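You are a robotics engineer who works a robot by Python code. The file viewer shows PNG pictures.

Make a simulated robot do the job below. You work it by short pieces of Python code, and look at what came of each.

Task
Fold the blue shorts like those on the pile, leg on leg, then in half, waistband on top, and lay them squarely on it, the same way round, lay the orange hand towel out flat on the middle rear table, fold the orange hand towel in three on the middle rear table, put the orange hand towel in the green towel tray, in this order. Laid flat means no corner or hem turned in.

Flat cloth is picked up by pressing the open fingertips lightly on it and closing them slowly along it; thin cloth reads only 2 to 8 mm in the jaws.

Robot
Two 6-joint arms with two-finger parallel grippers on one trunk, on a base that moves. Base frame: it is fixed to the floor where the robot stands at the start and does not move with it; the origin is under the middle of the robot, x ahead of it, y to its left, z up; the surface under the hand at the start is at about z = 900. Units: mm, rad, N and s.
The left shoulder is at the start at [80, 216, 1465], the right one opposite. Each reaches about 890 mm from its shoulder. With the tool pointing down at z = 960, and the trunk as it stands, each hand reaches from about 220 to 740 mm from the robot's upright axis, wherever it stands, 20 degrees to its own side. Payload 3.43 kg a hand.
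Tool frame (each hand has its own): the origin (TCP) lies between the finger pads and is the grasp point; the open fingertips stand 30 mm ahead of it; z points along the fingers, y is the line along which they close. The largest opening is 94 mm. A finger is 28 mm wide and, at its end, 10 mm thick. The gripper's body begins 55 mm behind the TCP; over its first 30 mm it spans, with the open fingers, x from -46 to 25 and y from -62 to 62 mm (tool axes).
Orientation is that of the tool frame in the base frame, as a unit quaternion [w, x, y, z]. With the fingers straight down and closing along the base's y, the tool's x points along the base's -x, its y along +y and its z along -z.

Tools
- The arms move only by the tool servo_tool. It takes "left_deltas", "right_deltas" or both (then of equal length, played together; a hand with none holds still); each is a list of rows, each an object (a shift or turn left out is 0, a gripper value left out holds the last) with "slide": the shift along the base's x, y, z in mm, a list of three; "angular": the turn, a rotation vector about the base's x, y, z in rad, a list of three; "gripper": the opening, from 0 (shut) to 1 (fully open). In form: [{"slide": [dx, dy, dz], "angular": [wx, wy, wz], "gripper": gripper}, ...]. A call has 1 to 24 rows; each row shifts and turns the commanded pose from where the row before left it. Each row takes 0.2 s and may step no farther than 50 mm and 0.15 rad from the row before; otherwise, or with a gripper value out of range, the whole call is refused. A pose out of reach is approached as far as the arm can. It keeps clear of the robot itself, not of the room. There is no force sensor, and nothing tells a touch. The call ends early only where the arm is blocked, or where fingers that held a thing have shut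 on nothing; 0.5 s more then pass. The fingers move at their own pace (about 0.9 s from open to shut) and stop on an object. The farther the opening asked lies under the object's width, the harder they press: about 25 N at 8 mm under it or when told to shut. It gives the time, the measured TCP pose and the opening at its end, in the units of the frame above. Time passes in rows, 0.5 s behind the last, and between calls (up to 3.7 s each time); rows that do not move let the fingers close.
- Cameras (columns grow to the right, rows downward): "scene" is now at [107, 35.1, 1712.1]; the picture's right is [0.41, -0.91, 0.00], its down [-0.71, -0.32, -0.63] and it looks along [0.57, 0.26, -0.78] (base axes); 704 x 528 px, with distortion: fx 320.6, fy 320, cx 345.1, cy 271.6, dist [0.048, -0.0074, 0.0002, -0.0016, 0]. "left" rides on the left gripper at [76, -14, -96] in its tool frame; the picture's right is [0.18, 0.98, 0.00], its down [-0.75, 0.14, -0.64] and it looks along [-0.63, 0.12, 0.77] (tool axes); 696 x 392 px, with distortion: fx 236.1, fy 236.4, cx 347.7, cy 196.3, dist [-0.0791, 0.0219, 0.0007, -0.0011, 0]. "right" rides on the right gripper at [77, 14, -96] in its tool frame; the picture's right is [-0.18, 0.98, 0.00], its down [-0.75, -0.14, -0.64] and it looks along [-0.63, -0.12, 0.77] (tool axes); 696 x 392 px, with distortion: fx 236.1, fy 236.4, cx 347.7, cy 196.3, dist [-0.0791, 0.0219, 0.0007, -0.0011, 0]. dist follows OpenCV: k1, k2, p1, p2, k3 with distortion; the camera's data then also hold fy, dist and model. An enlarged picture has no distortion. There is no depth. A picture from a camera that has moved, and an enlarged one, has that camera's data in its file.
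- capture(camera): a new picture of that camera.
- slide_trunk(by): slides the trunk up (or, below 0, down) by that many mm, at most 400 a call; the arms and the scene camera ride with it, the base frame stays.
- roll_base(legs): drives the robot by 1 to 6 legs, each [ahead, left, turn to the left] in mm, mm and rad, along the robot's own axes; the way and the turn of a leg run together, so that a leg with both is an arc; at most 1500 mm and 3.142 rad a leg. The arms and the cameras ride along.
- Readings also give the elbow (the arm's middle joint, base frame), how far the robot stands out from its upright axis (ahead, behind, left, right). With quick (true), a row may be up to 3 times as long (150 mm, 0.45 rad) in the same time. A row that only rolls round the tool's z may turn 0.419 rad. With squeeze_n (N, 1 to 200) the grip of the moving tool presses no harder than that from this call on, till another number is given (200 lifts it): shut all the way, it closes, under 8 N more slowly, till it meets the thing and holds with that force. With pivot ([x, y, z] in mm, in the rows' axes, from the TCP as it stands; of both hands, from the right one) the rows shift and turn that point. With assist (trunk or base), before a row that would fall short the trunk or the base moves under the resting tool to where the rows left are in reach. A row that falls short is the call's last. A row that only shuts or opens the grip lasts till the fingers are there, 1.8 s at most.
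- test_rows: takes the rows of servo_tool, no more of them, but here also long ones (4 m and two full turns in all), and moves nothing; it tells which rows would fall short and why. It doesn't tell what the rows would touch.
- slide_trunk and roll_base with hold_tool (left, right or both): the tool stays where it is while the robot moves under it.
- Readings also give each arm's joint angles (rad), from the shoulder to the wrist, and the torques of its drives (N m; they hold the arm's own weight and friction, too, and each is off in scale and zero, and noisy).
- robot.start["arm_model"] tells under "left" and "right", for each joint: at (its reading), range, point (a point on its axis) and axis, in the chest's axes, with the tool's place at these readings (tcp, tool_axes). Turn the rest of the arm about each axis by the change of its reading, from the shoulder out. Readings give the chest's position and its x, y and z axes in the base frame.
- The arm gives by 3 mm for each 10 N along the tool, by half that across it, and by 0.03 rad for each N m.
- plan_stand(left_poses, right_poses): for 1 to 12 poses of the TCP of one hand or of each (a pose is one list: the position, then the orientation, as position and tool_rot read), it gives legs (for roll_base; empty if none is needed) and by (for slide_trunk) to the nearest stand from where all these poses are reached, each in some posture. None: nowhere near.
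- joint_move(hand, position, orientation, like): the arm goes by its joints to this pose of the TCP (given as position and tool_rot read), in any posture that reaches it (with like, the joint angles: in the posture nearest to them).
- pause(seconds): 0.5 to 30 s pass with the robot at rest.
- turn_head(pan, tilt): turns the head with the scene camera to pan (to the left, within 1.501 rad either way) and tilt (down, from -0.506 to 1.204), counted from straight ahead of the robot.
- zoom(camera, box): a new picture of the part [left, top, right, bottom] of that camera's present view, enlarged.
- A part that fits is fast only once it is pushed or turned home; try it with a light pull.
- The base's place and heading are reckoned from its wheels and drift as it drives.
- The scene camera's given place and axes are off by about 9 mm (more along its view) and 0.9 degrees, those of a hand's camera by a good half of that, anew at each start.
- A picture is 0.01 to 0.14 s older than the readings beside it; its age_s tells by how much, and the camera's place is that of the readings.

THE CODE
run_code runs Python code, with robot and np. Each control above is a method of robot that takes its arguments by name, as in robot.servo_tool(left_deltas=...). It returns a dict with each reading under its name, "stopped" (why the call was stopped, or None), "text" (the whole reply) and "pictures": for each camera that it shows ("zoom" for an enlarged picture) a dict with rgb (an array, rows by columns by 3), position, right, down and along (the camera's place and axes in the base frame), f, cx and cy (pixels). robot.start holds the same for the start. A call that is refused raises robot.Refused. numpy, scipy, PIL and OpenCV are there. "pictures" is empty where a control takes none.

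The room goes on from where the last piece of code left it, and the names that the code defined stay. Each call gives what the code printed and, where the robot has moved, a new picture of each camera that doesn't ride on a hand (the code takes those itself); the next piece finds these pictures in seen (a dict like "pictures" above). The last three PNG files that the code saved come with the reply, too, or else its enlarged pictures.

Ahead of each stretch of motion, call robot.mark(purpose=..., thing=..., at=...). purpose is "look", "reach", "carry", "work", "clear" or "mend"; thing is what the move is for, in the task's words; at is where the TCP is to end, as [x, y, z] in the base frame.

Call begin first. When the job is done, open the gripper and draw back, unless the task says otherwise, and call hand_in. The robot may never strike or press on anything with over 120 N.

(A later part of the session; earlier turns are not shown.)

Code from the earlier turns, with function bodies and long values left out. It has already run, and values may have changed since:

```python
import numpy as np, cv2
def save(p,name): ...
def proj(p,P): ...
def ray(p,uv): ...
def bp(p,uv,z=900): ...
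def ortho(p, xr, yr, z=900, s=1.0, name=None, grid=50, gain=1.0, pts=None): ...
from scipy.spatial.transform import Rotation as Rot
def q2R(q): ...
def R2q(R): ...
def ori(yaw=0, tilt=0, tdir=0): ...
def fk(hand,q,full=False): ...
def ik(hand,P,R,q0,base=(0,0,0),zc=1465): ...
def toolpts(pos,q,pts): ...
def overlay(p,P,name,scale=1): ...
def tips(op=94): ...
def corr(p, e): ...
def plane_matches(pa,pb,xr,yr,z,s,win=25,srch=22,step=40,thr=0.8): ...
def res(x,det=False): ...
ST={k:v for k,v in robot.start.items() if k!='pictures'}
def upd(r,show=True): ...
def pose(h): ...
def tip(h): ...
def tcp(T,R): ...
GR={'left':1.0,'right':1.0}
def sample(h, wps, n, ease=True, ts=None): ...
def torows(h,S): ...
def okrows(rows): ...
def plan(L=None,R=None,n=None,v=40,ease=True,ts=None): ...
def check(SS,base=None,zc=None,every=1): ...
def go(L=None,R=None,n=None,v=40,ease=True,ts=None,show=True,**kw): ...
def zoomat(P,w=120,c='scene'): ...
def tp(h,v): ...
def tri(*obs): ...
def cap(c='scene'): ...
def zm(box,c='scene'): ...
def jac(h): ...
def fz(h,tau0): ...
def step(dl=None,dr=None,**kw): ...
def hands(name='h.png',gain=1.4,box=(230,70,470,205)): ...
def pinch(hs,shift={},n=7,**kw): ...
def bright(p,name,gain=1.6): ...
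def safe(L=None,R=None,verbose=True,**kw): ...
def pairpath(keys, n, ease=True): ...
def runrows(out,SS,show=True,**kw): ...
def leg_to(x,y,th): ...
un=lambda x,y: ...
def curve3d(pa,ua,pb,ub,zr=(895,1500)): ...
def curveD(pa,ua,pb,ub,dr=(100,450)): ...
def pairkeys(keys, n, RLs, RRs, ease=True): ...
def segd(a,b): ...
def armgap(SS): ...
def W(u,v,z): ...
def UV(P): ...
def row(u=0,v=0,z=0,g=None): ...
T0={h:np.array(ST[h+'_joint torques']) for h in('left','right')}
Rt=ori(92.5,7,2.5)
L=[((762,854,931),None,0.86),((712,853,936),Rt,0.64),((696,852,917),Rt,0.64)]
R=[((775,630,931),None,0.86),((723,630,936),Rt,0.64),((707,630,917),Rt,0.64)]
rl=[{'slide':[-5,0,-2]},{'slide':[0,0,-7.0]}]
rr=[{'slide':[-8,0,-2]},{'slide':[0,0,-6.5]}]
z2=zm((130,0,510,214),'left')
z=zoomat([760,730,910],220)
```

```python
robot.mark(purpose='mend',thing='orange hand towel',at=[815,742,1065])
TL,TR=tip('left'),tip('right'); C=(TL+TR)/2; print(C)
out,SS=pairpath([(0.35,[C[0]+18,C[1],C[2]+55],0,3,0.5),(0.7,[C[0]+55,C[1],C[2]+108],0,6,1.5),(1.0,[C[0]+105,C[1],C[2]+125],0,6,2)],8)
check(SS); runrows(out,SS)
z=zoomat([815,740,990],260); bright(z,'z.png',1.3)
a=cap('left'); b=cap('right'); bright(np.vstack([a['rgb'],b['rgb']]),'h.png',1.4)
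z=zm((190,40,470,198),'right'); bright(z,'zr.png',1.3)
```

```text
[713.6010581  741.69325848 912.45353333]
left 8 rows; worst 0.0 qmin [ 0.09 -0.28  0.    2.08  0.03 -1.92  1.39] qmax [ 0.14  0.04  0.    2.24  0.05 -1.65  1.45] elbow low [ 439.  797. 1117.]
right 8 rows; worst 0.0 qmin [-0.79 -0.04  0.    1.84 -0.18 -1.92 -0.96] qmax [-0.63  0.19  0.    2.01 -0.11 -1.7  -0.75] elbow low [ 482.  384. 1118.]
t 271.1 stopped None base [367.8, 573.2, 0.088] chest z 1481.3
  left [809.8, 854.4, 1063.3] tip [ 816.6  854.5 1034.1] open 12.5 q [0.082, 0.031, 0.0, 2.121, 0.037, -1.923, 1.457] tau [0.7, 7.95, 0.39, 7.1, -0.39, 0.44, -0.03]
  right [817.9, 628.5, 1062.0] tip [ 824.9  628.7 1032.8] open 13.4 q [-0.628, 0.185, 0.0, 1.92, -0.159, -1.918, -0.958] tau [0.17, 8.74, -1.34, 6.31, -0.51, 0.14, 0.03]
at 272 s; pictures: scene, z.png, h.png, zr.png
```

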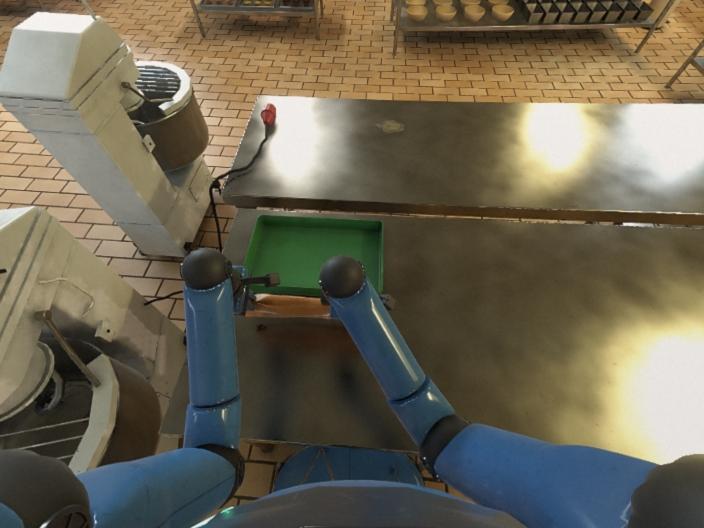

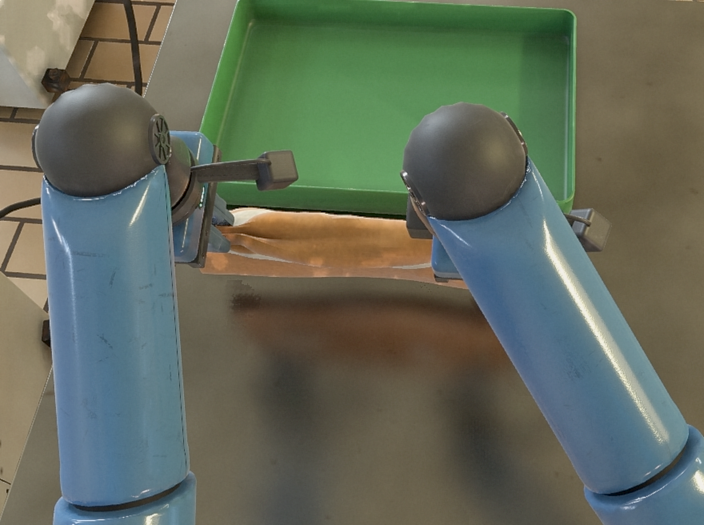

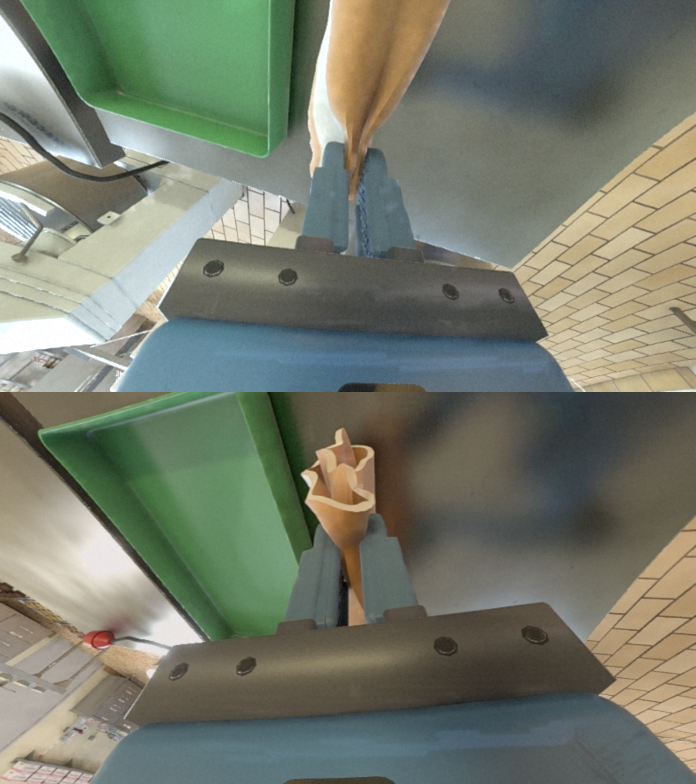

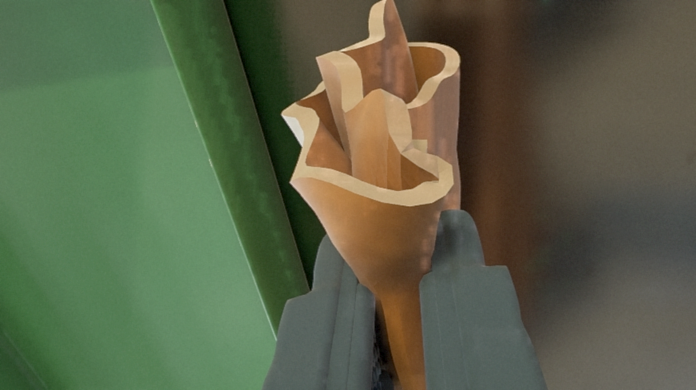

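```python
z=zoomat([820,740,990],130); bright(z,'z.png',1.4)
z=zm((270,20,430,110),'right'); bright(z,'zr.png',1.3)
z2=zm((220,0,500,158),'left'); bright(z2,'zl.png',1.3)
```

```text
at 274 s; pictures: z.png, zr.png, zl.png
```

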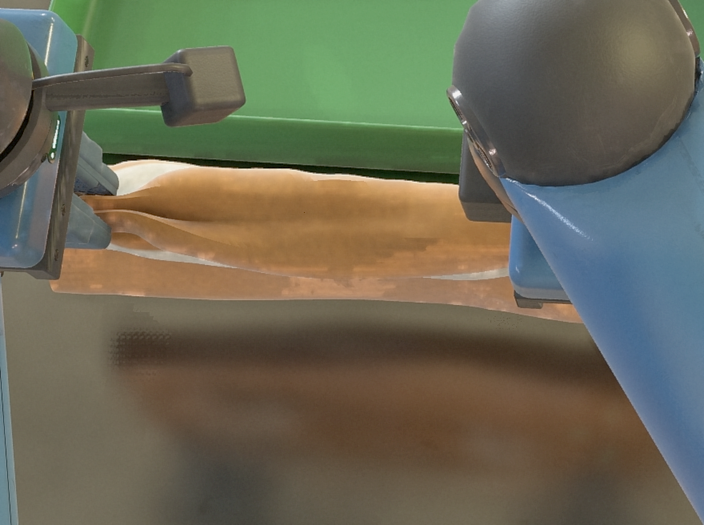

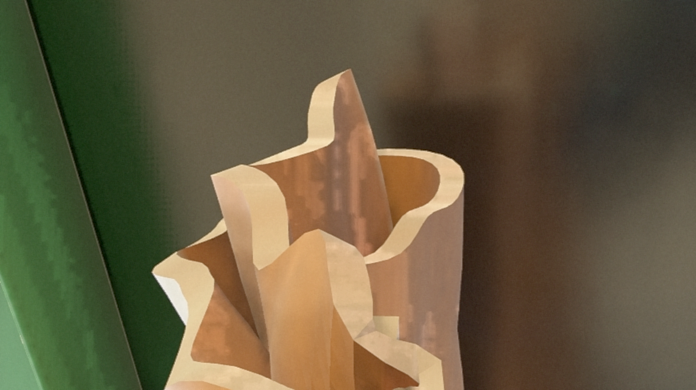

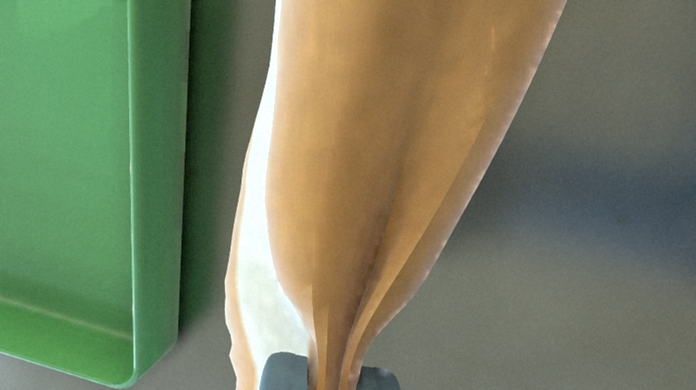

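```python
zr=zm((270,20,430,110),'right')
for zz in (910,920,930,940,950,960,970):
    print(zz,bp(z if False else zoomat([820,740,990],130),np.array([[54,292],[300,298],[570,321]]),zz).round()[:,:2].tolist(), bp(zr,np.array([[420,160],[345,72]]),zz).round()[:,:2].tolist())
```

```text
910 [[827.0, 906.0], [836.0, 779.0], [836.0, 641.0]] [[833.0, 604.0], [848.0, 586.0]]
920 [[823.0, 902.0], [831.0, 777.0], [832.0, 640.0]] [[832.0, 602.0], [846.0, 585.0]]
930 [[819.0, 898.0], [827.0, 775.0], [828.0, 640.0]] [[830.0, 600.0], [843.0, 584.0]]
940 [[814.0, 894.0], [823.0, 772.0], [823.0, 639.0]] [[828.0, 599.0], [841.0, 583.0]]
950 [[810.0, 890.0], [818.0, 770.0], [819.0, 638.0]] [[826.0, 597.0], [838.0, 582.0]]
960 [[806.0, 886.0], [814.0, 768.0], [815.0, 638.0]] [[824.0, 595.0], [836.0, 581.0]]
970 [[802.0, 882.0], [810.0, 765.0], [810.0, 637.0]] [[822.0, 594.0], [833.0, 580.0]]
at 274 s; pictures: 538_zoom.png, 540_zoom.png, 542_zoom.png
```

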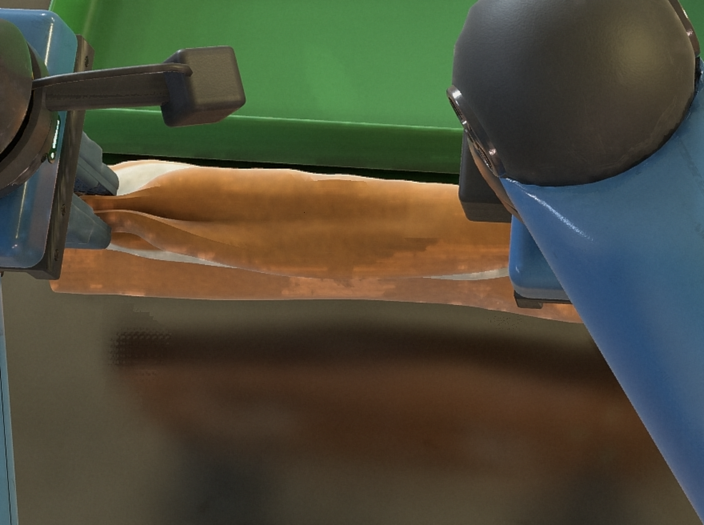

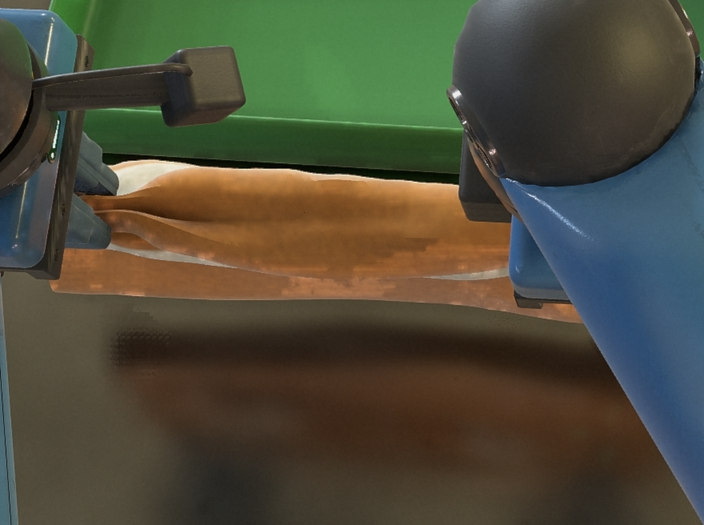

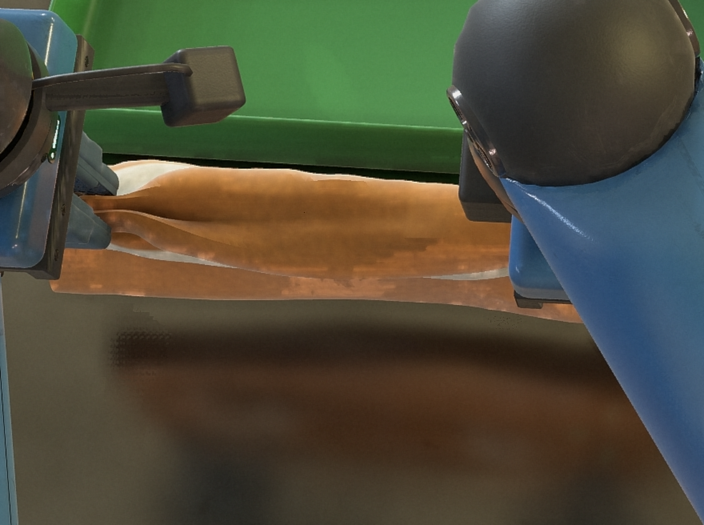

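```python
robot.mark(purpose='mend',thing='orange hand towel',at=[688,742,946])
TL,TR=tip('left'),tip('right'); C=(TL+TR)/2; print(C)
out,SS=pairpath([(0.22,[C[0]-12,C[1],1000],0,-1,0),(0.5,[C[0]-55,C[1],968],0,-2,0),(0.78,[C[0]-98,C[1],934],0,-5,-1),(1.0,[C[0]-128,C[1],917],0,-6,-1.5)],10)
check(SS); runrows(out,SS)
print({h:round(fz(h,T0[h]),1) for h in ('left','right')})
z=zm((130,30,470,221),'right'); bright(z,'zr.png',1.3)
z2=zm((130,0,510,214),'left'); bright(z2,'zl.png',1.3)
z=zoomat([760,730,910],220); ortho(z,(620,880),(540,930),z=912,s=2.2,name='o.png',gain=1.3)
```

```text
[ 820.76065785  741.62984911 1033.45749637]
left 10 rows; worst 0.0 qmin [ 0.09 -0.32  0.    2.05  0.03 -1.89  1.37] qmax [ 0.16  0.03  0.    2.09  0.04 -1.64  1.46] elbow low [ 436.  796. 1117.]
right 10 rows; worst 0.0 qmin [-0.83 -0.07  0.    1.85 -0.15 -1.88 -0.96] qmax [-0.62  0.19  0.    1.88 -0.1  -1.7  -0.7 ] elbow low [ 474.  376. 1117.]
t 276.0 stopped None base [367.8, 573.2, 0.088] chest z 1481.4
  left [683.3, 853.1, 948.7] tip [687.6 853.1 919. ] open 12.5 q [0.161, -0.353, 0.0, 2.112, 0.033, -1.62, 1.367] tau [-0.65, 0.32, 0.37, 5.61, -0.24, -0.21, 0.03]
  right [691.1, 629.2, 946.8] tip [695.4 629.5 917.1] open 13.4 q [-0.85, -0.087, 0.0, 1.876, -0.112, -1.696, -0.689] tau [0.49, 4.41, -1.64, 6.13, 0.12, -0.14, -0.05]
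{'left': 3.3, 'right': 1.0}
at 276 s; pictures: scene, zr.png, zl.png, o.png
```

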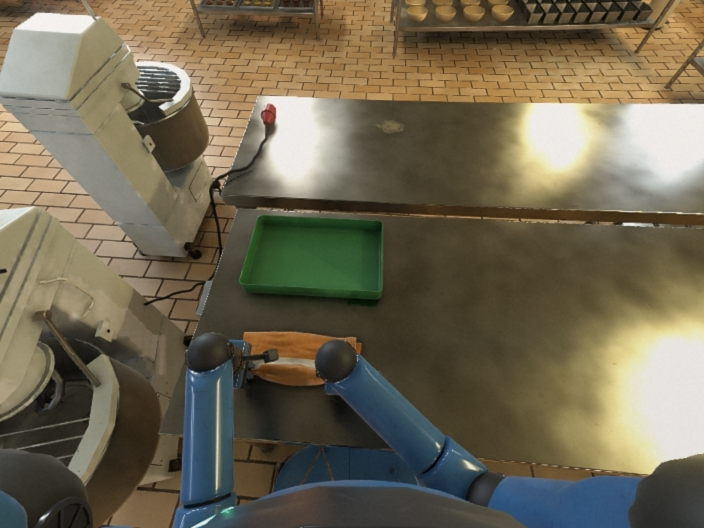

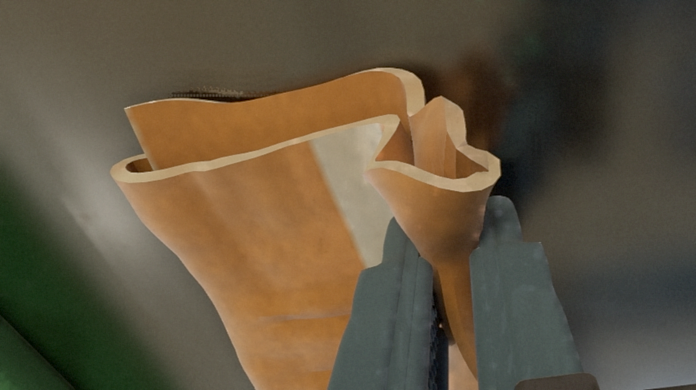

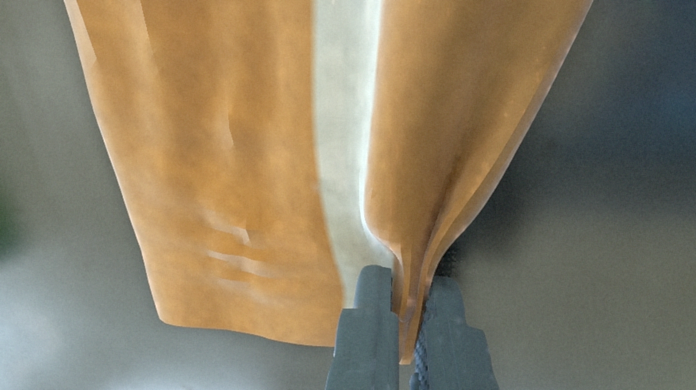

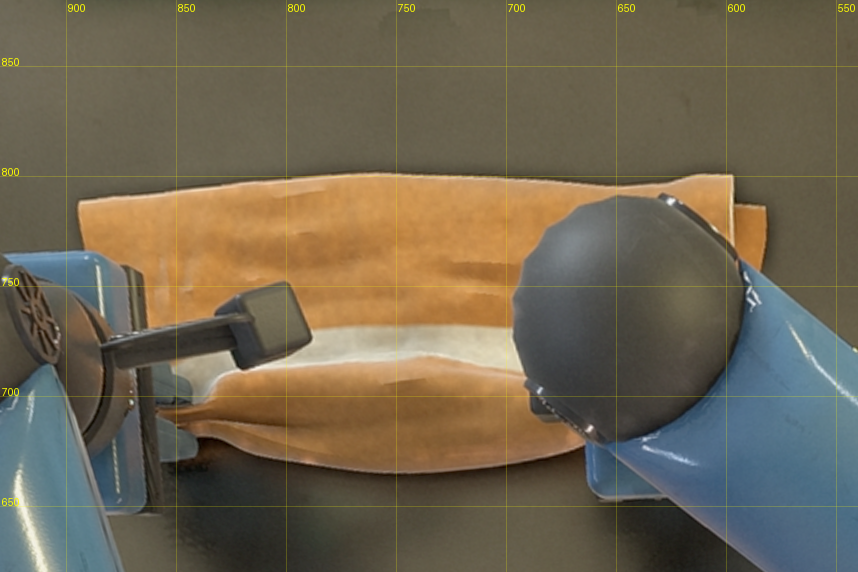

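```python
n=6; g=np.linspace(0.14,0.66,n+1)[1:]; d=(0.66-0.14)*94/2/n
rl=[{'slide':[-round(d,2),-0.15,-0.9],'gripper':float(round(x,3))} for x in g]
rr=[{'slide':[-round(d,2),-0.15,-1.1],'gripper':float(round(x,3))} for x in g]
upd(robot.servo_tool(left_deltas=rl,right_deltas=rr)); GR['left']=GR['right']=0.66
print({h:round(fz(h,T0[h]),1) for h in ('left','right')})
z=zm((130,30,510,244),'right'); bright(z,'zr.png',1.3)
z2=zm((130,0,510,214),'left'); bright(z2,'zl.png',1.3)
z=zoomat([740,730,910],220); ortho(z,(600,860),(540,930),z=912,s=2.2,name='o.png',gain=1.3)
```

```text
t 277.7 stopped None base [367.8, 573.2, 0.088] chest z 1481.3
  left [659.0, 852.4, 942.6] tip [663.1 852.6 912.9] open 62.4 q [0.182, -0.421, 0.0, 2.14, 0.03, -1.585, 1.344] tau [-0.37, 0.17, 0.46, 6.26, -0.09, -0.18, 0.03]
  right [666.9, 629.6, 940.1] tip [671.  629.6 910.4] open 61.8 q [-0.915, -0.12, 0.0, 1.89, -0.117, -1.693, -0.623] tau [0.45, 4.45, -1.63, 5.57, 0.12, 0.03, 0.05]
{'left': 2.3, 'right': 1.8}
at 278 s; pictures: scene, zr.png, zl.png, o.png
```

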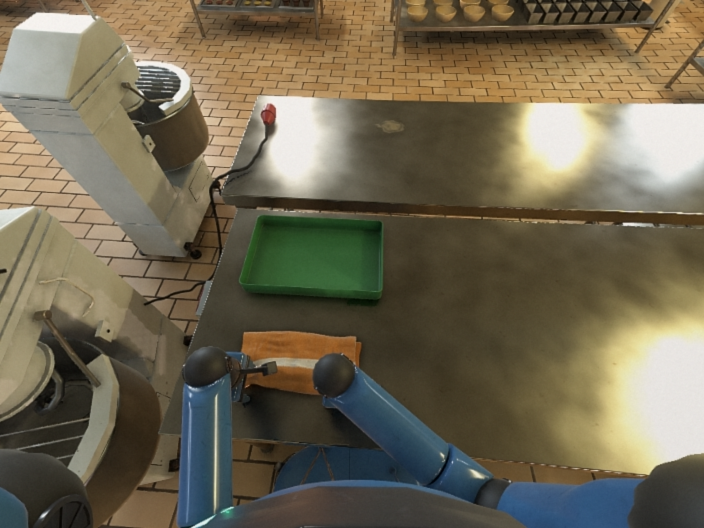

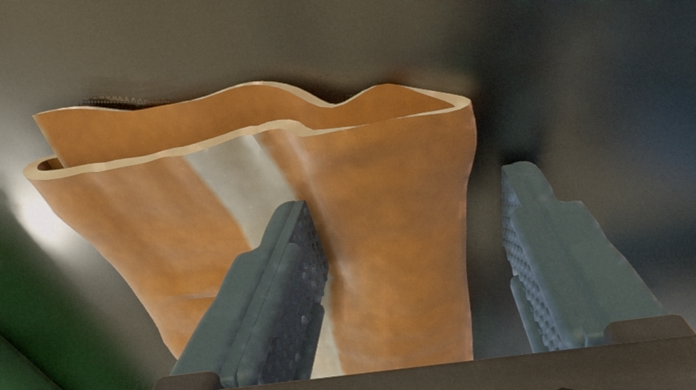

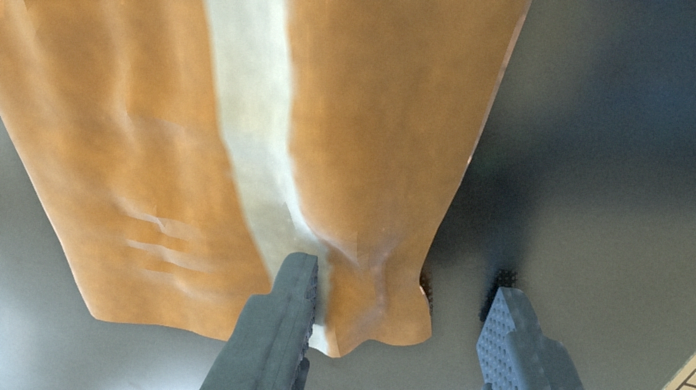

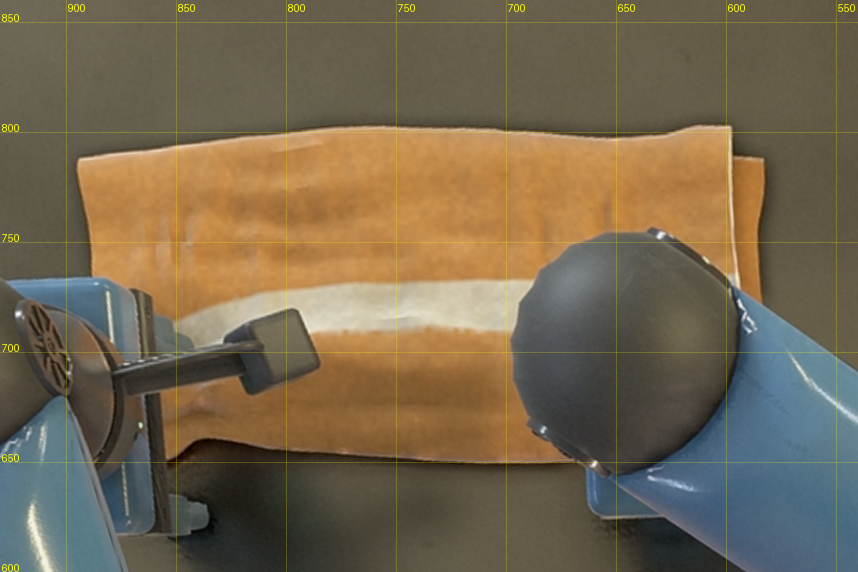

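```python
base=ST['robot x, y, heading']
def tryik(P,tilt,zc):
    o=[]
    for h,y in(('left',853),('right',632)):
        R=ori(91.5,tilt,1.5); T=np.array([P[0]+(-2.5 if h=='left' else 2.5),y,P[1]])
        q,e,pts=ik(h,tcp(T,R),R,ST[h+'_joint angles'],base,zc); o.append((round(e,1),round(q[3],2),round(q[5],2),int(pts[3][2])))
    return o
for zc in(1481,1440,1400,1360,1320):
    print(zc)
    for P,t in(((748,910),0),((790,1010),10),((900,1010),15),((1000,1000),20),((1062,915),20),((1086,912),0),((1086,912),8),((1086,990),15)):
        print('   ',P,t,tryik(P,t,zc))
print([ (j['range']) for j in robot.start['arm_model']['left']['joints']] if 'joints' in robot.start['arm_model']['left'] else robot.start['arm_model']['left'].keys())
```

```text
1481
    (748, 910) 0 [(np.float64(0.0), np.float64(1.87), np.float64(-1.77), 1116), (np.float64(0.0), np.float64(1.66), np.float64(-1.75), 1123)]
    (790, 1010) 10 [(np.float64(0.0), np.float64(2.11), np.float64(-1.91), 1118), (np.float64(0.0), np.float64(1.9), np.float64(-1.91), 1128)]
    (900, 1010) 15 [(np.float64(0.0), np.float64(1.81), np.float64(-1.75), 1133), (np.float64(0.0), np.float64(1.63), np.float64(-1.74), 1150)]
    (1000, 1000) 20 [(np.float64(0.0), np.float64(1.46), np.float64(-1.52), 1163), (np.float64(0.0), np.float64(1.29), np.float64(-1.5), 1183)]
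    (1062, 915) 20 [(np.float64(0.0), np.float64(0.83), np.float64(-1.11), 1209), (np.float64(0.0), np.float64(0.52), np.float64(-1.0), 1253)]
    (1086, 912) 0 [(np.float64(40.5), np.float64(0.22), np.float64(-1.07), 1310), (np.float64(53.6), np.float64(0.22), np.float64(-1.03), 1311)]
    (1086, 912) 8 [(np.float64(20.3), np.float64(0.22), np.float64(-0.98), 1304), (np.float64(35.1), np.float64(0.22), np.float64(-0.95), 1307)]
    (1086, 990) 15 [(np.float64(0.0), np.float64(0.82), np.float64(-1.33), 1246), (np.float64(0.0), np.float64(0.55), np.float64(-1.22), 1288)]
1440
    (748, 910) 0 [(np.float64(0.0), np.float64(1.98), np.float64(-1.9), 1076), (np.float64(0.0), np.float64(1.77), np.float64(-1.88), 1083)]
    (790, 1010) 10 [(np.float64(6.3), np.float64(2.2), np.float64(-2.01), 1078), (np.float64(5.6), np.float64(1.98), np.float64(-2.01), 1090)]
    (900, 1010) 15 [(np.float64(0.0), np.float64(1.89), np.float64(-1.88), 1097), (np.float64(0.0), np.float64(1.71), np.float64(-1.86), 1114)]
    (1000, 1000) 20 [(np.float64(0.0), np.float64(1.55), np.float64(-1.64), 1127), (np.float64(0.0), np.float64(1.39), np.float64(-1.61), 1146)]
    (1062, 915) 20 [(np.float64(0.0), np.float64(1.01), np.float64(-1.26), 1161), (np.float64(0.0), np.float64(0.79), np.float64(-1.2), 1192)]
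    (1086, 912) 0 [(np.float64(26.7), np.float64(0.22), np.float64(-1.17), 1288), (np.float64(39.9), np.float64(0.22), np.float64(-1.13), 1289)]
    (1086, 912) 8 [(np.float64(5.7), np.float64(0.22), np.float64(-1.08), 1283), (np.float64(20.6), np.float64(0.22), np.float64(-1.05), 1285)]
    (1086, 990) 15 [(np.float64(0.0), np.float64(0.96), np.float64(-1.46), 1204), (np.float64(0.0), np.float64(0.75), np.float64(-1.39), 1236)]
1400
    (748, 910) 0 [(np.float64(4.4), np.float64(2.08), np.float64(-2.01), 1036), (np.float64(0.0), np.float64(1.86), np.float64(-2.0), 1046)]
    (790, 1010) 10 [(np.float64(27.6), np.float64(2.29), np.float64(-2.01), 1038), (np.float64(27.1), np.float64(2.07), np.float64(-2.01), 1050)]
    (900, 1010) 15 [(np.float64(0.0), np.float64(1.95), np.float64(-1.99), 1065), (np.float64(0.0), np.float64(1.78), np.float64(-1.97), 1083)]
    (1000, 1000) 20 [(np.float64(0.0), np.float64(1.62), np.float64(-1.74), 1094), (np.float64(0.0), np.float64(1.46), np.float64(-1.72), 1114)]
    (1062, 915) 20 [(np.float64(0.0), np.float64(1.13), np.float64(-1.38), 1121), (np.float64(0.0), np.float64(0.95), np.float64(-1.34), 1147)]
    (1086, 912) 0 [(np.float64(15.2), np.float64(0.22), np.float64(-1.26), 1267), (np.float64(28.3), np.float64(0.22), np.float64(-1.22), 1268)]
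    (1086, 912) 8 [(np.float64(0.0), np.float64(0.54), np.float64(-1.33), 1213), (np.float64(8.5), np.float64(0.22), np.float64(-1.15), 1264)]
    (1086, 990) 15 [(np.float64(0.0), np.float64(1.06), np.float64(-1.58), 1168), (np.float64(0.0), np.float64(0.88), np.float64(-1.51), 1196)]
1360
    (748, 910) 0 [(np.float64(26.2), np.float64(2.19), np.float64(-2.01), 996), (np.float64(21.6), np.float64(1.97), np.float64(-2.01), 1004)]
    (790, 1010) 10 [(np.float64(48.8), np.float64(2.37), np.float64(-2.01), 998), (np.float64(48.0), np.float64(2.15), np.float64(-2.01), 1011)]
    (900, 1010) 15 [(np.float64(18.5), np.float64(2.03), np.float64(-2.01), 1027), (np.float64(12.5), np.float64(1.84), np.float64(-2.01), 1048)]
    (1000, 1000) 20 [(np.float64(0.0), np.float64(1.67), np.float64(-1.85), 1064), (np.float64(0.0), np.float64(1.52), np.float64(-1.81), 1084)]
    (1062, 915) 20 [(np.float64(0.0), np.float64(1.24), np.float64(-1.5), 1084), (np.float64(0.0), np.float64(1.07), np.float64(-1.46), 1108)]
    (1086, 912) 0 [(np.float64(5.4), np.float64(0.22), np.float64(-1.35), 1247), (np.float64(18.6), np.float64(0.22), np.float64(-1.31), 1248)]
    (1086, 912) 8 [(np.float64(0.0), np.float64(0.74), np.float64(-1.49), 1162), (np.float64(0.0), np.float64(0.38), np.float64(-1.32), 1218)]
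    (1086, 990) 15 [(np.float64(0.0), np.float64(1.13), np.float64(-1.68), 1136), (np.float64(0.0), np.float64(0.96), np.float64(-1.62), 1162)]
1320
    (748, 910) 0 [(np.float64(47.7), np.float64(2.3), np.float64(-2.01), 955), (np.float64(43.6), np.float64(2.07), np.float64(-2.01), 964)]
    (790, 1010) 10 [(np.float64(69.8), np.float64(2.45), np.float64(-2.01), 958), (np.float64(68.5), np.float64(2.23), np.float64(-2.01), 972)]
    (900, 1010) 15 [(np.float64(38.7), np.float64(2.09), np.float64(-2.01), 990), (np.float64(32.5), np.float64(1.9), np.float64(-2.01), 1012)]
    (1000, 1000) 20 [(np.float64(0.0), np.float64(1.71), np.float64(-1.95), 1037), (np.float64(0.0), np.float64(1.56), np.float64(-1.91), 1057)]
    (1062, 915) 20 [(np.float64(0.0), np.float64(1.32), np.float64(-1.61), 1051), (np.float64(0.0), np.float64(1.16), np.float64(-1.57), 1073)]
    (1086, 912) 0 [(np.float64(0.0), np.float64(0.43), np.float64(-1.54), 1193), (np.float64(10.6), np.float64(0.22), np.float64(-1.4), 1228)]
    (1086, 912) 8 [(np.float64(0.0), np.float64(0.86), np.float64(-1.62), 1122), (np.float64(0.0), np.float64(0.62), np.float64(-1.51), 1160)]
    (1086, 990) 15 [(np.float64(0.0), np.float64(1.18), np.float64(-1.77), 1108), (np.float64(0.0), np.float64(1.02), np.float64(-1.71), 1132)]
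dict_keys(['at', 'range', 'point', 'axis', 'slides', 'tcp', 'tool_axes'])
at 278 s; pictures: none, as the robot has not moved
```

```python
robot.mark(purpose='reach',thing='orange hand towel',at=[748,742,939])
Rv=ori(91.5)
L=[((665,853,934),None,0.66),((730,853,938),Rv,0.66),((744,853,918),Rv,0.66)]
R=[((673,630,934),None,0.66),((735,632,938),Rv,0.66),((749,632,918),Rv,0.66)]
safe(L,R,n=8)
for h in('left','right'): T0[h]=np.array(ST[h+'_joint torques'])
z=zm((170,30,600,272),'right'); bright(z,'zr.png',1.3)
z2=zm((170,0,600,242),'left'); bright(z2,'zl.png',1.3)
z=zoomat([740,730,910],220); ortho(z,(600,860),(540,930),z=912,s=2.2,name='o.png',gain=1.3)
```

```text
left 8 rows; worst 0.0 qmin [ 0.09 -0.4   0.    1.89 -0.   -1.86  1.35] qmax [ 0.18 -0.09  0.    2.19  0.03 -1.63  1.41] elbow low [ 428.  795. 1117.]
right 8 rows; worst 0.0 qmin [-0.9  -0.11  0.    1.68 -0.12 -1.84 -0.84] qmax [-0.67  0.09  0.    1.94  0.   -1.73 -0.64] elbow low [ 467.  366. 1117.]
t 279.7 stopped None base [367.7, 573.2, 0.088] chest z 1481.3
  left [743.7, 853.5, 948.4] tip [743.5 853.3 918.4] open 62.4 q [0.094, -0.103, 0.0, 1.904, 0.003, -1.808, 1.414] tau [-0.49, 5.72, 0.39, 6.94, -0.02, 0.14, 0.03]
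  right [748.6, 631.8, 948.2] tip [748.5 631.8 918.2] open 61.8 q [-0.674, 0.08, 0.0, 1.702, 0.002, -1.784, -0.838] tau [-0.03, 7.52, -1.37, 6.47, -0.01, 0.03, 0.07]
at 280 s; pictures: scene, zr.png, zl.png, o.png
```

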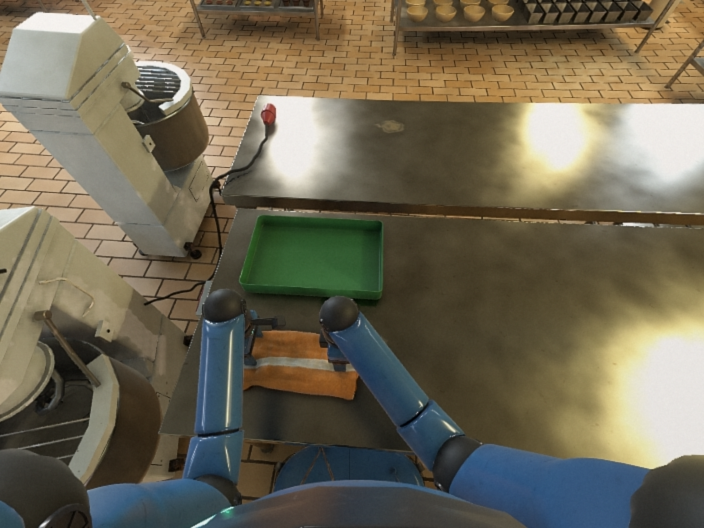

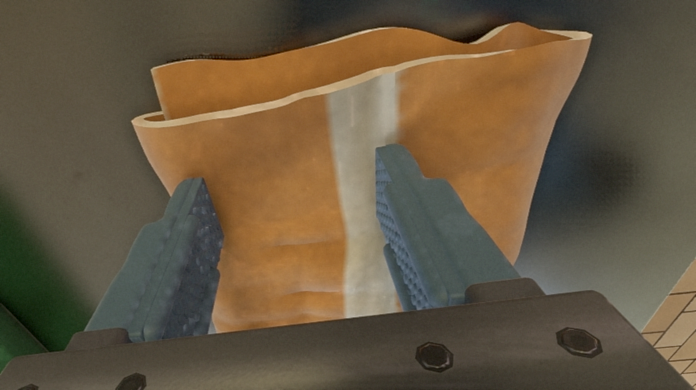

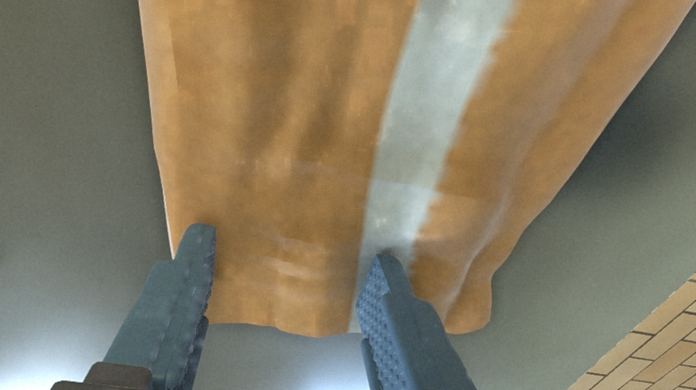

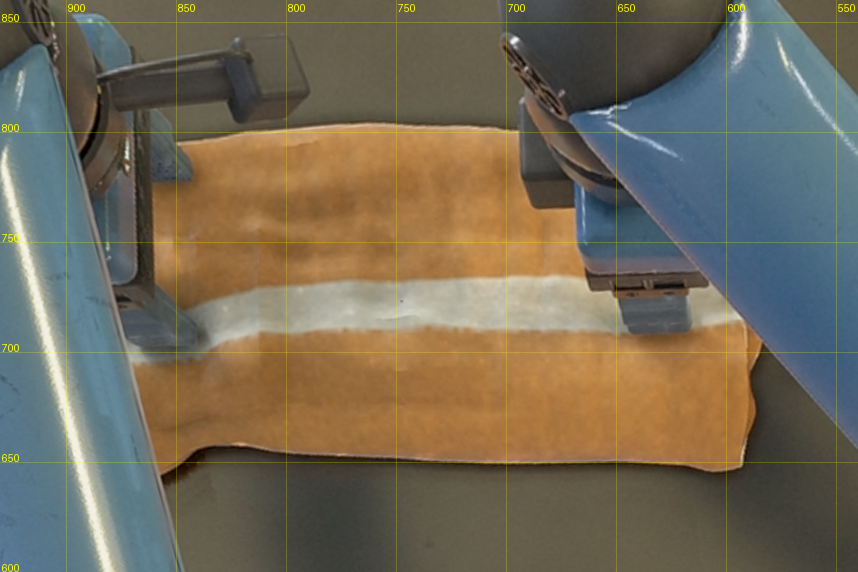

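```python
step([0,0,-9.4],[0,0,-9.2])
```

```text
None [('left', array([743.3, 853.1, 913.3]), 8.9), ('right', array([747.7, 631.7, 912. ]), 4.5)]
at 280 s; pictures: scene
```

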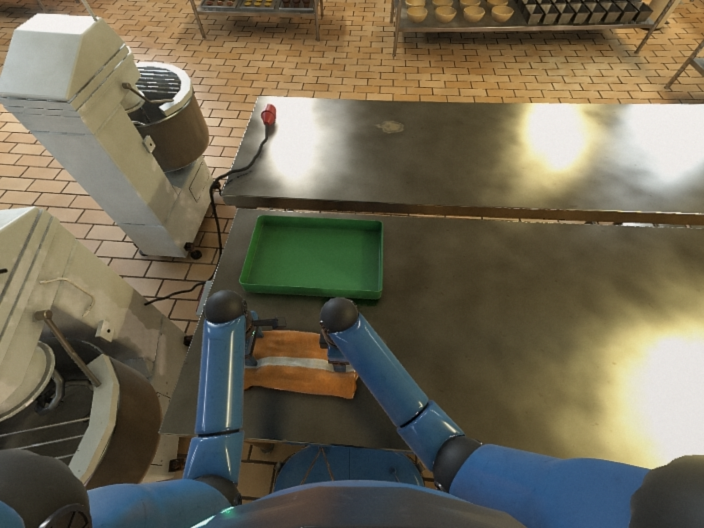

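```python
z=zm((220,70,500,227),'right'); bright(z,'zr.png',1.3)
z2=zm((220,70,500,227),'left'); bright(z2,'zl.png',1.3)
for h in('left','right'):
    p_,R_=pose(h); w=ST[h+'_opening']/2
    print(h,[ (p_+R_.apply([0,s*w,30])).round(1) for s in(1,-1)])
```

```text
left [array([712.1, 852.3, 913.3]), array([774.4, 853.9, 913.3])]
right [array([716.8, 630.8, 912. ]), array([778.5, 632.7, 912. ])]
at 280 s; pictures: zr.png, zl.png
```

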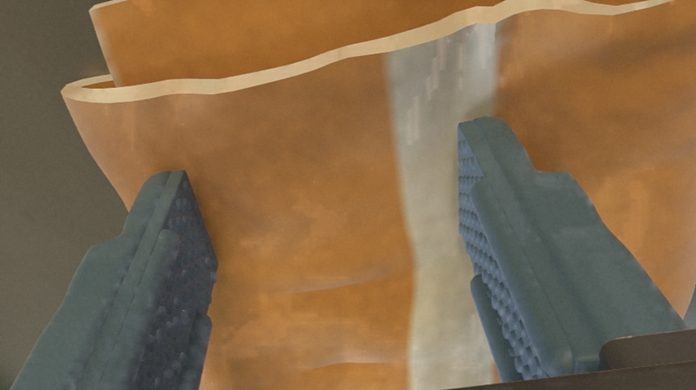

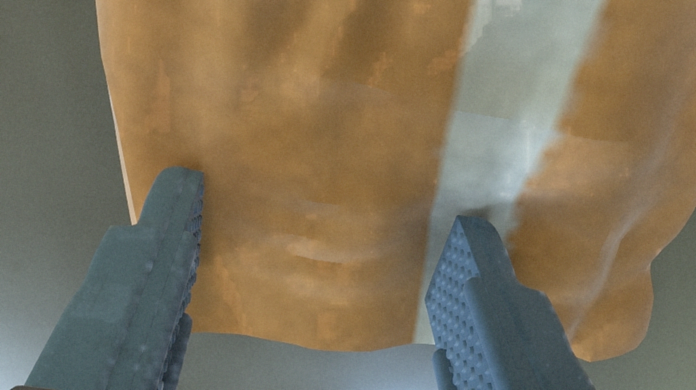

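```python
n=7; a={}
for h,tl,dz in(('left',3.0,-0.3),('right',2.0,-0.6)):
    g=np.r_[np.linspace(GR[h],0.14,n)[1:],0.0]; prev=np.r_[GR[h],g[:-1]]; w=(prev-g)/GR[h]
    t=np.radians(tl)
    rows=[{'slide':[float(round(30*np.sin(t),2)),0,dz],'angular':[0,float(t),0]}]
    rows+=[{'slide':[float(round(18*w[i],2)),0.05,0],'gripper':float(round(g[i],3))} for i in range(n)]+[{'gripper':0.0}]
    a[h+'_deltas']=rows
    R_=Rot.from_rotvec([0,t,0])*pose(h)[1]; print(R_.apply([0,0,1]).round(3))
upd(robot.servo_tool(**a)); GR['left']=GR['right']=0.0
print({h:round(fz(h,T0[h]),1) for h in ('left','right')})
z=zm((200,30,560,232),'right'); bright(z,'zr.png',1.3)
z2=zm((200,0,560,202),'left'); bright(z2,'zl.png',1.3)
z=zoomat([740,730,910],220); ortho(z,(600,860),(540,930),z=912,s=2.2,name='o.png',gain=1.3)
```

```text
[-0.054 -0.001 -0.999]
[-0.036  0.001 -0.999]
t 282.8 stopped None base [367.8, 573.2, 0.088] chest z 1481.3
  left [762.4, 853.2, 942.2] tip [760.7 853.1 912.2] open 14.4 q [0.079, -0.021, 0.0, 1.796, -0.007, -1.833, 1.429] tau [0.03, 5.63, 0.4, 4.1, -0.33, 0.4, 0.04]
  right [767.1, 632.5, 941.7] tip [766.  632.7 911.7] open 14.4 q [-0.627, 0.134, 0.0, 1.611, 0.03, -1.772, -0.881] tau [1.42, 6.28, -1.31, 3.88, -0.51, 0.17, -0.01]
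{'left': 4.4, 'right': 5.1}
at 283 s; pictures: scene, zr.png, zl.png, o.png
```

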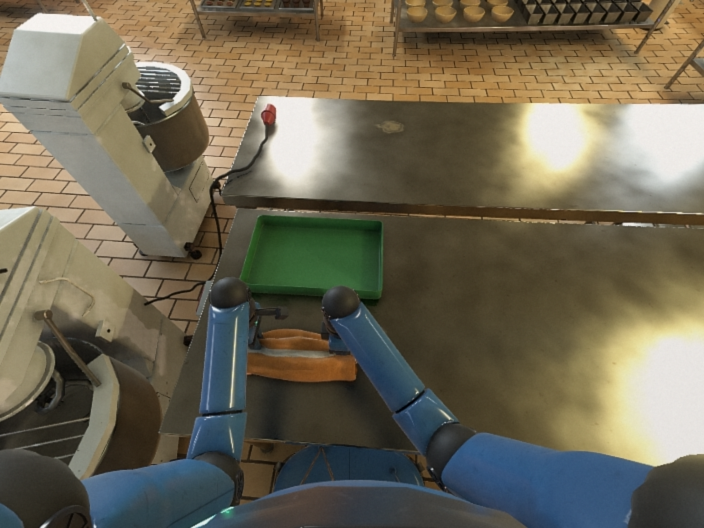

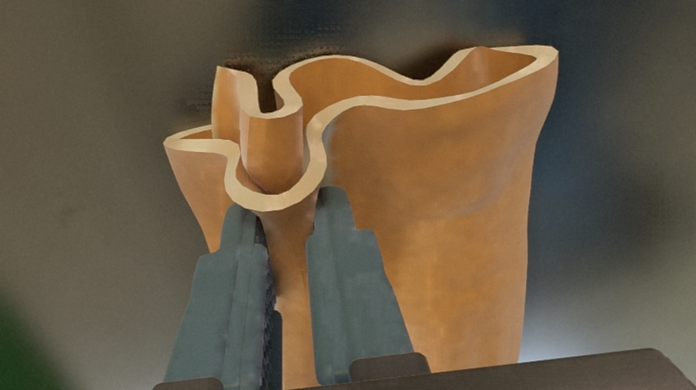

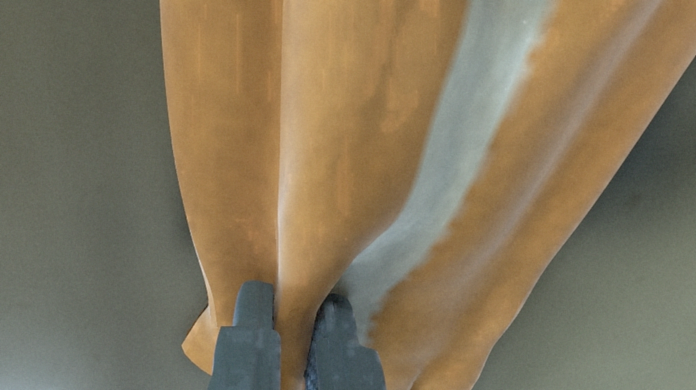

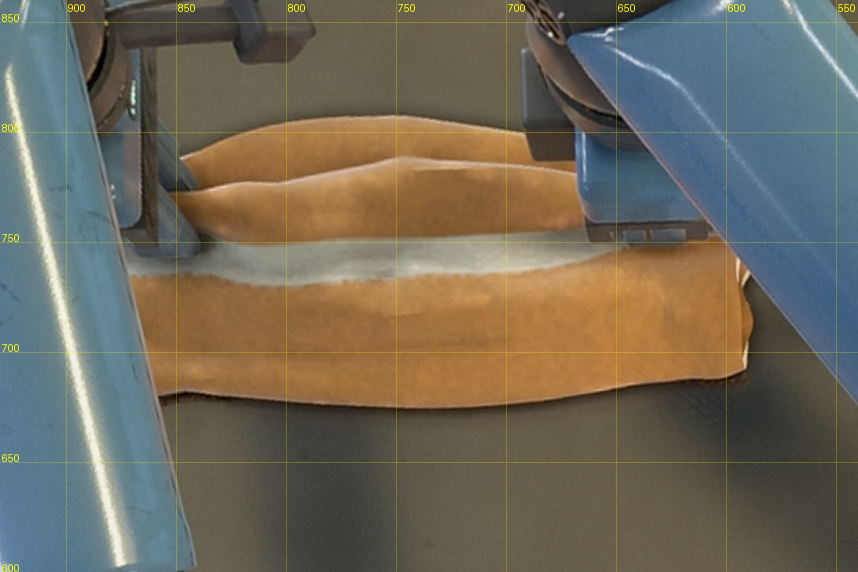

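```python
robot.mark(purpose='carry',thing='orange hand towel',at=[850,742,1055])
TL,TR=tip('left'),tip('right'); C=(TL+TR)/2; print(C)
out,SS=pairpath([(0.35,[C[0]+8,C[1],C[2]+48],0,8,0.5),(0.7,[C[0]+42,C[1],C[2]+96],0,16,1.5),(1.0,[C[0]+92,C[1],C[2]+116],0,20,2)],8)
check(SS); runrows(out,SS)
z=zoomat([850,740,990],150); bright(z,'z.png',1.4)
z=zm((230,20,470,155),'right'); bright(z,'zr.png',1.3)
z2=zm((200,0,560,202),'left'); bright(z2,'zl.png',1.3)
```

```text
[763.35007896 742.8730534  911.98442111]
left 8 rows; worst 0.0 qmin [ 0.08 -0.06  0.    1.84 -0.   -1.85  1.42] qmax [ 0.1   0.09  0.    2.08  0.04 -1.81  1.45] elbow low [ 444.  798. 1118.]
right 8 rows; worst 0.0 qmin [-0.67  0.11  0.    1.66 -0.19 -1.84 -0.98] qmax [-0.6   0.22  0.    1.89  0.01 -1.78 -0.87] elbow low [ 522.  417. 1125.]
t 284.8 stopped None base [367.8, 573.2, 0.088] chest z 1481.3
  left [846.6, 855.4, 1053.3] tip [ 855.1  855.3 1024.5] open 13.4 q [0.077, 0.08, 0.0, 2.016, 0.049, -1.812, 1.456] tau [1.18, 9.16, 0.39, 7.33, -0.7, 0.61, 0.0]
  right [851.0, 630.4, 1053.2] tip [ 860.2  630.8 1024.6] open 13.1 q [-0.602, 0.209, 0.0, 1.845, -0.192, -1.799, -0.981] tau [1.25, 9.34, -1.47, 6.25, -0.88, 0.11, 0.06]
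at 286 s; pictures: scene, z.png, zr.png, zl.png
```

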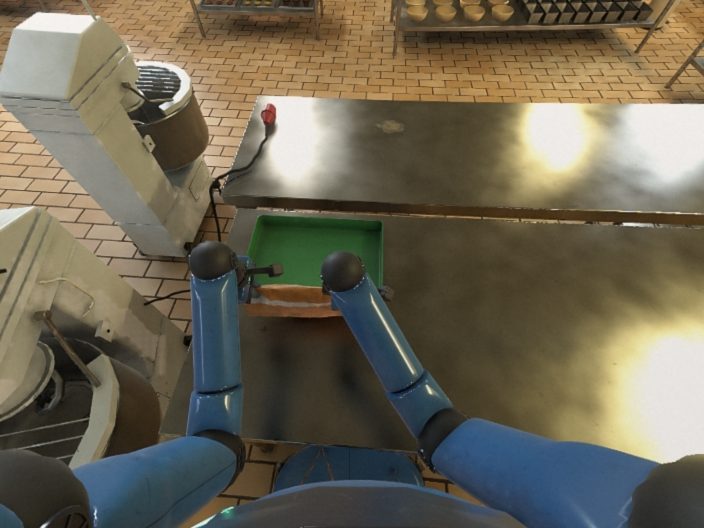

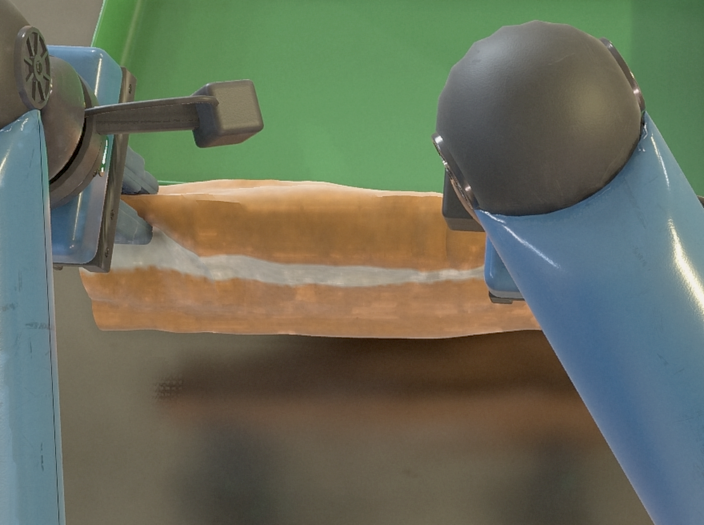

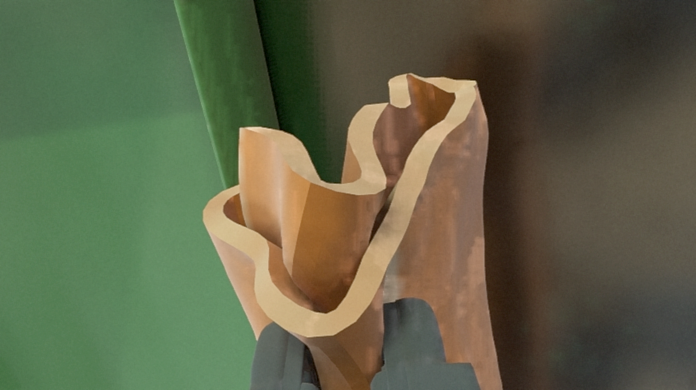

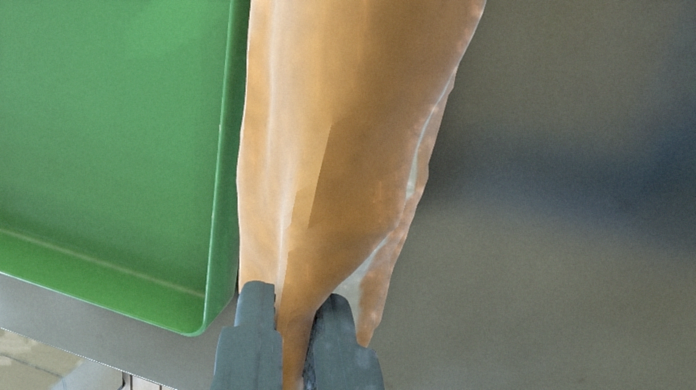

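```python
robot.mark(purpose='carry',thing='orange hand towel',at=[968,742,1014])
TL,TR=tip('left'),tip('right'); C=(TL+TR)/2; print(C)
out,SS=pairpath([(0.55,[928,742,1010],0,1,0),(1.0,[978,742,987],0,2,0)],6)
check(SS); runrows(out,SS)
z=zoomat([950,740,960],150); bright(z,'z.png',1.4)
z=zm((260,20,560,189),'right'); bright(z,'zr.png',1.3)
z2=zm((240,0,600,202),'left'); bright(z2,'zl.png',1.3)
```

```text
[ 857.64812541  743.04234144 1024.58772453]
left 6 rows; worst 0.0 qmin [ 0.04  0.13  0.    1.5   0.04 -1.78  1.46] qmax [ 0.07  0.36  0.    1.94  0.05 -1.54  1.48] elbow low [ 512.  808. 1127.]
right 6 rows; worst 0.0 qmin [-0.57  0.25  0.    1.36 -0.18 -1.76 -1.08] qmax [-0.45  0.45  0.    1.77 -0.16 -1.5  -1.  ] elbow low [ 566.  443. 1140.]
t 288.0 stopped None base [367.8, 573.2, 0.088] chest z 1481.3
  left [965.9, 854.4, 1016.2] tip [975.4 854.6 987.7] open 13.4 q [0.031, 0.344, 0.0, 1.527, 0.033, -1.55, 1.48] tau [1.13, 14.37, 0.37, 7.91, -0.87, 0.65, -0.01]
  right [969.6, 629.4, 1015.1] tip [979.7 629.8 986.8] open 13.1 q [-0.456, 0.429, 0.0, 1.386, -0.164, -1.513, -1.075] tau [2.77, 12.62, -1.51, 6.69, -0.75, 0.22, 0.02]
at 289 s; pictures: scene, z.png, zr.png, zl.png
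```

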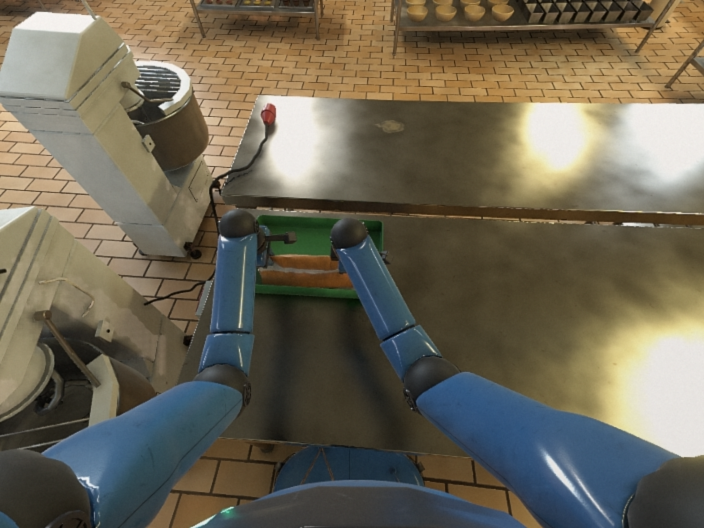

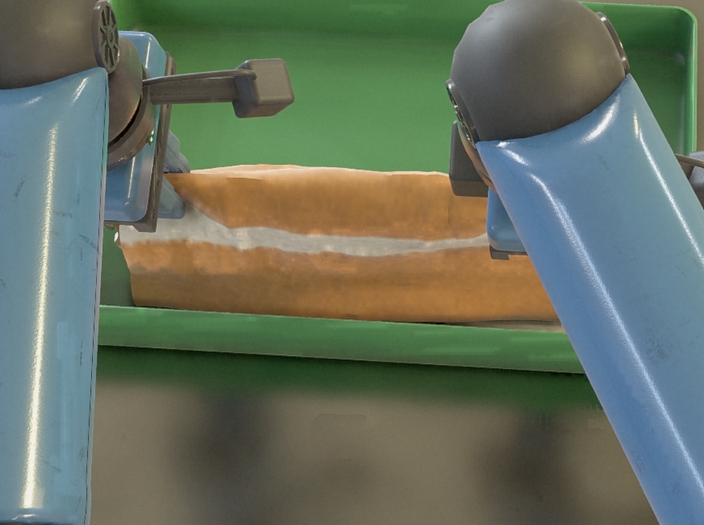

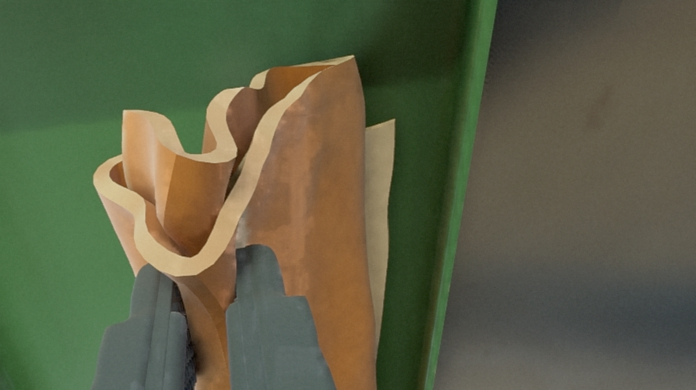

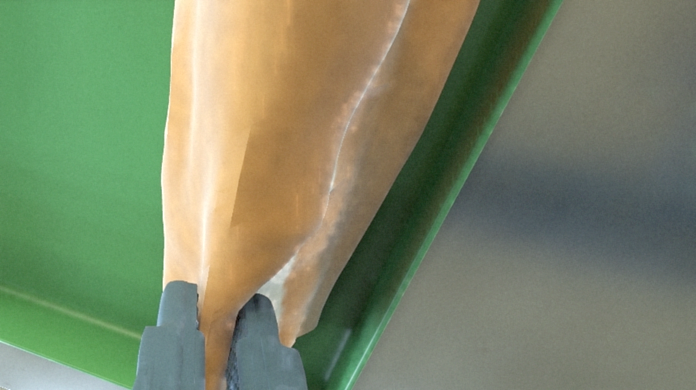

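```python
z=zoomat([950,800,920],90); bright(z,'z.png',1.6)
a=cap('left'); b=cap('right'); bright(np.vstack([a['rgb'],b['rgb']]),'h.png',1.4)
z2=zm((330,60,490,210),'left'); bright(z2,'zl.png',1.5)
p=cap('scene')
print(bp(z,np.array([[350,260]]),910))
```

```text
[[957.65031472 804.87813002 910.        ]]
at 289 s; pictures: z.png, h.png, zl.png
```

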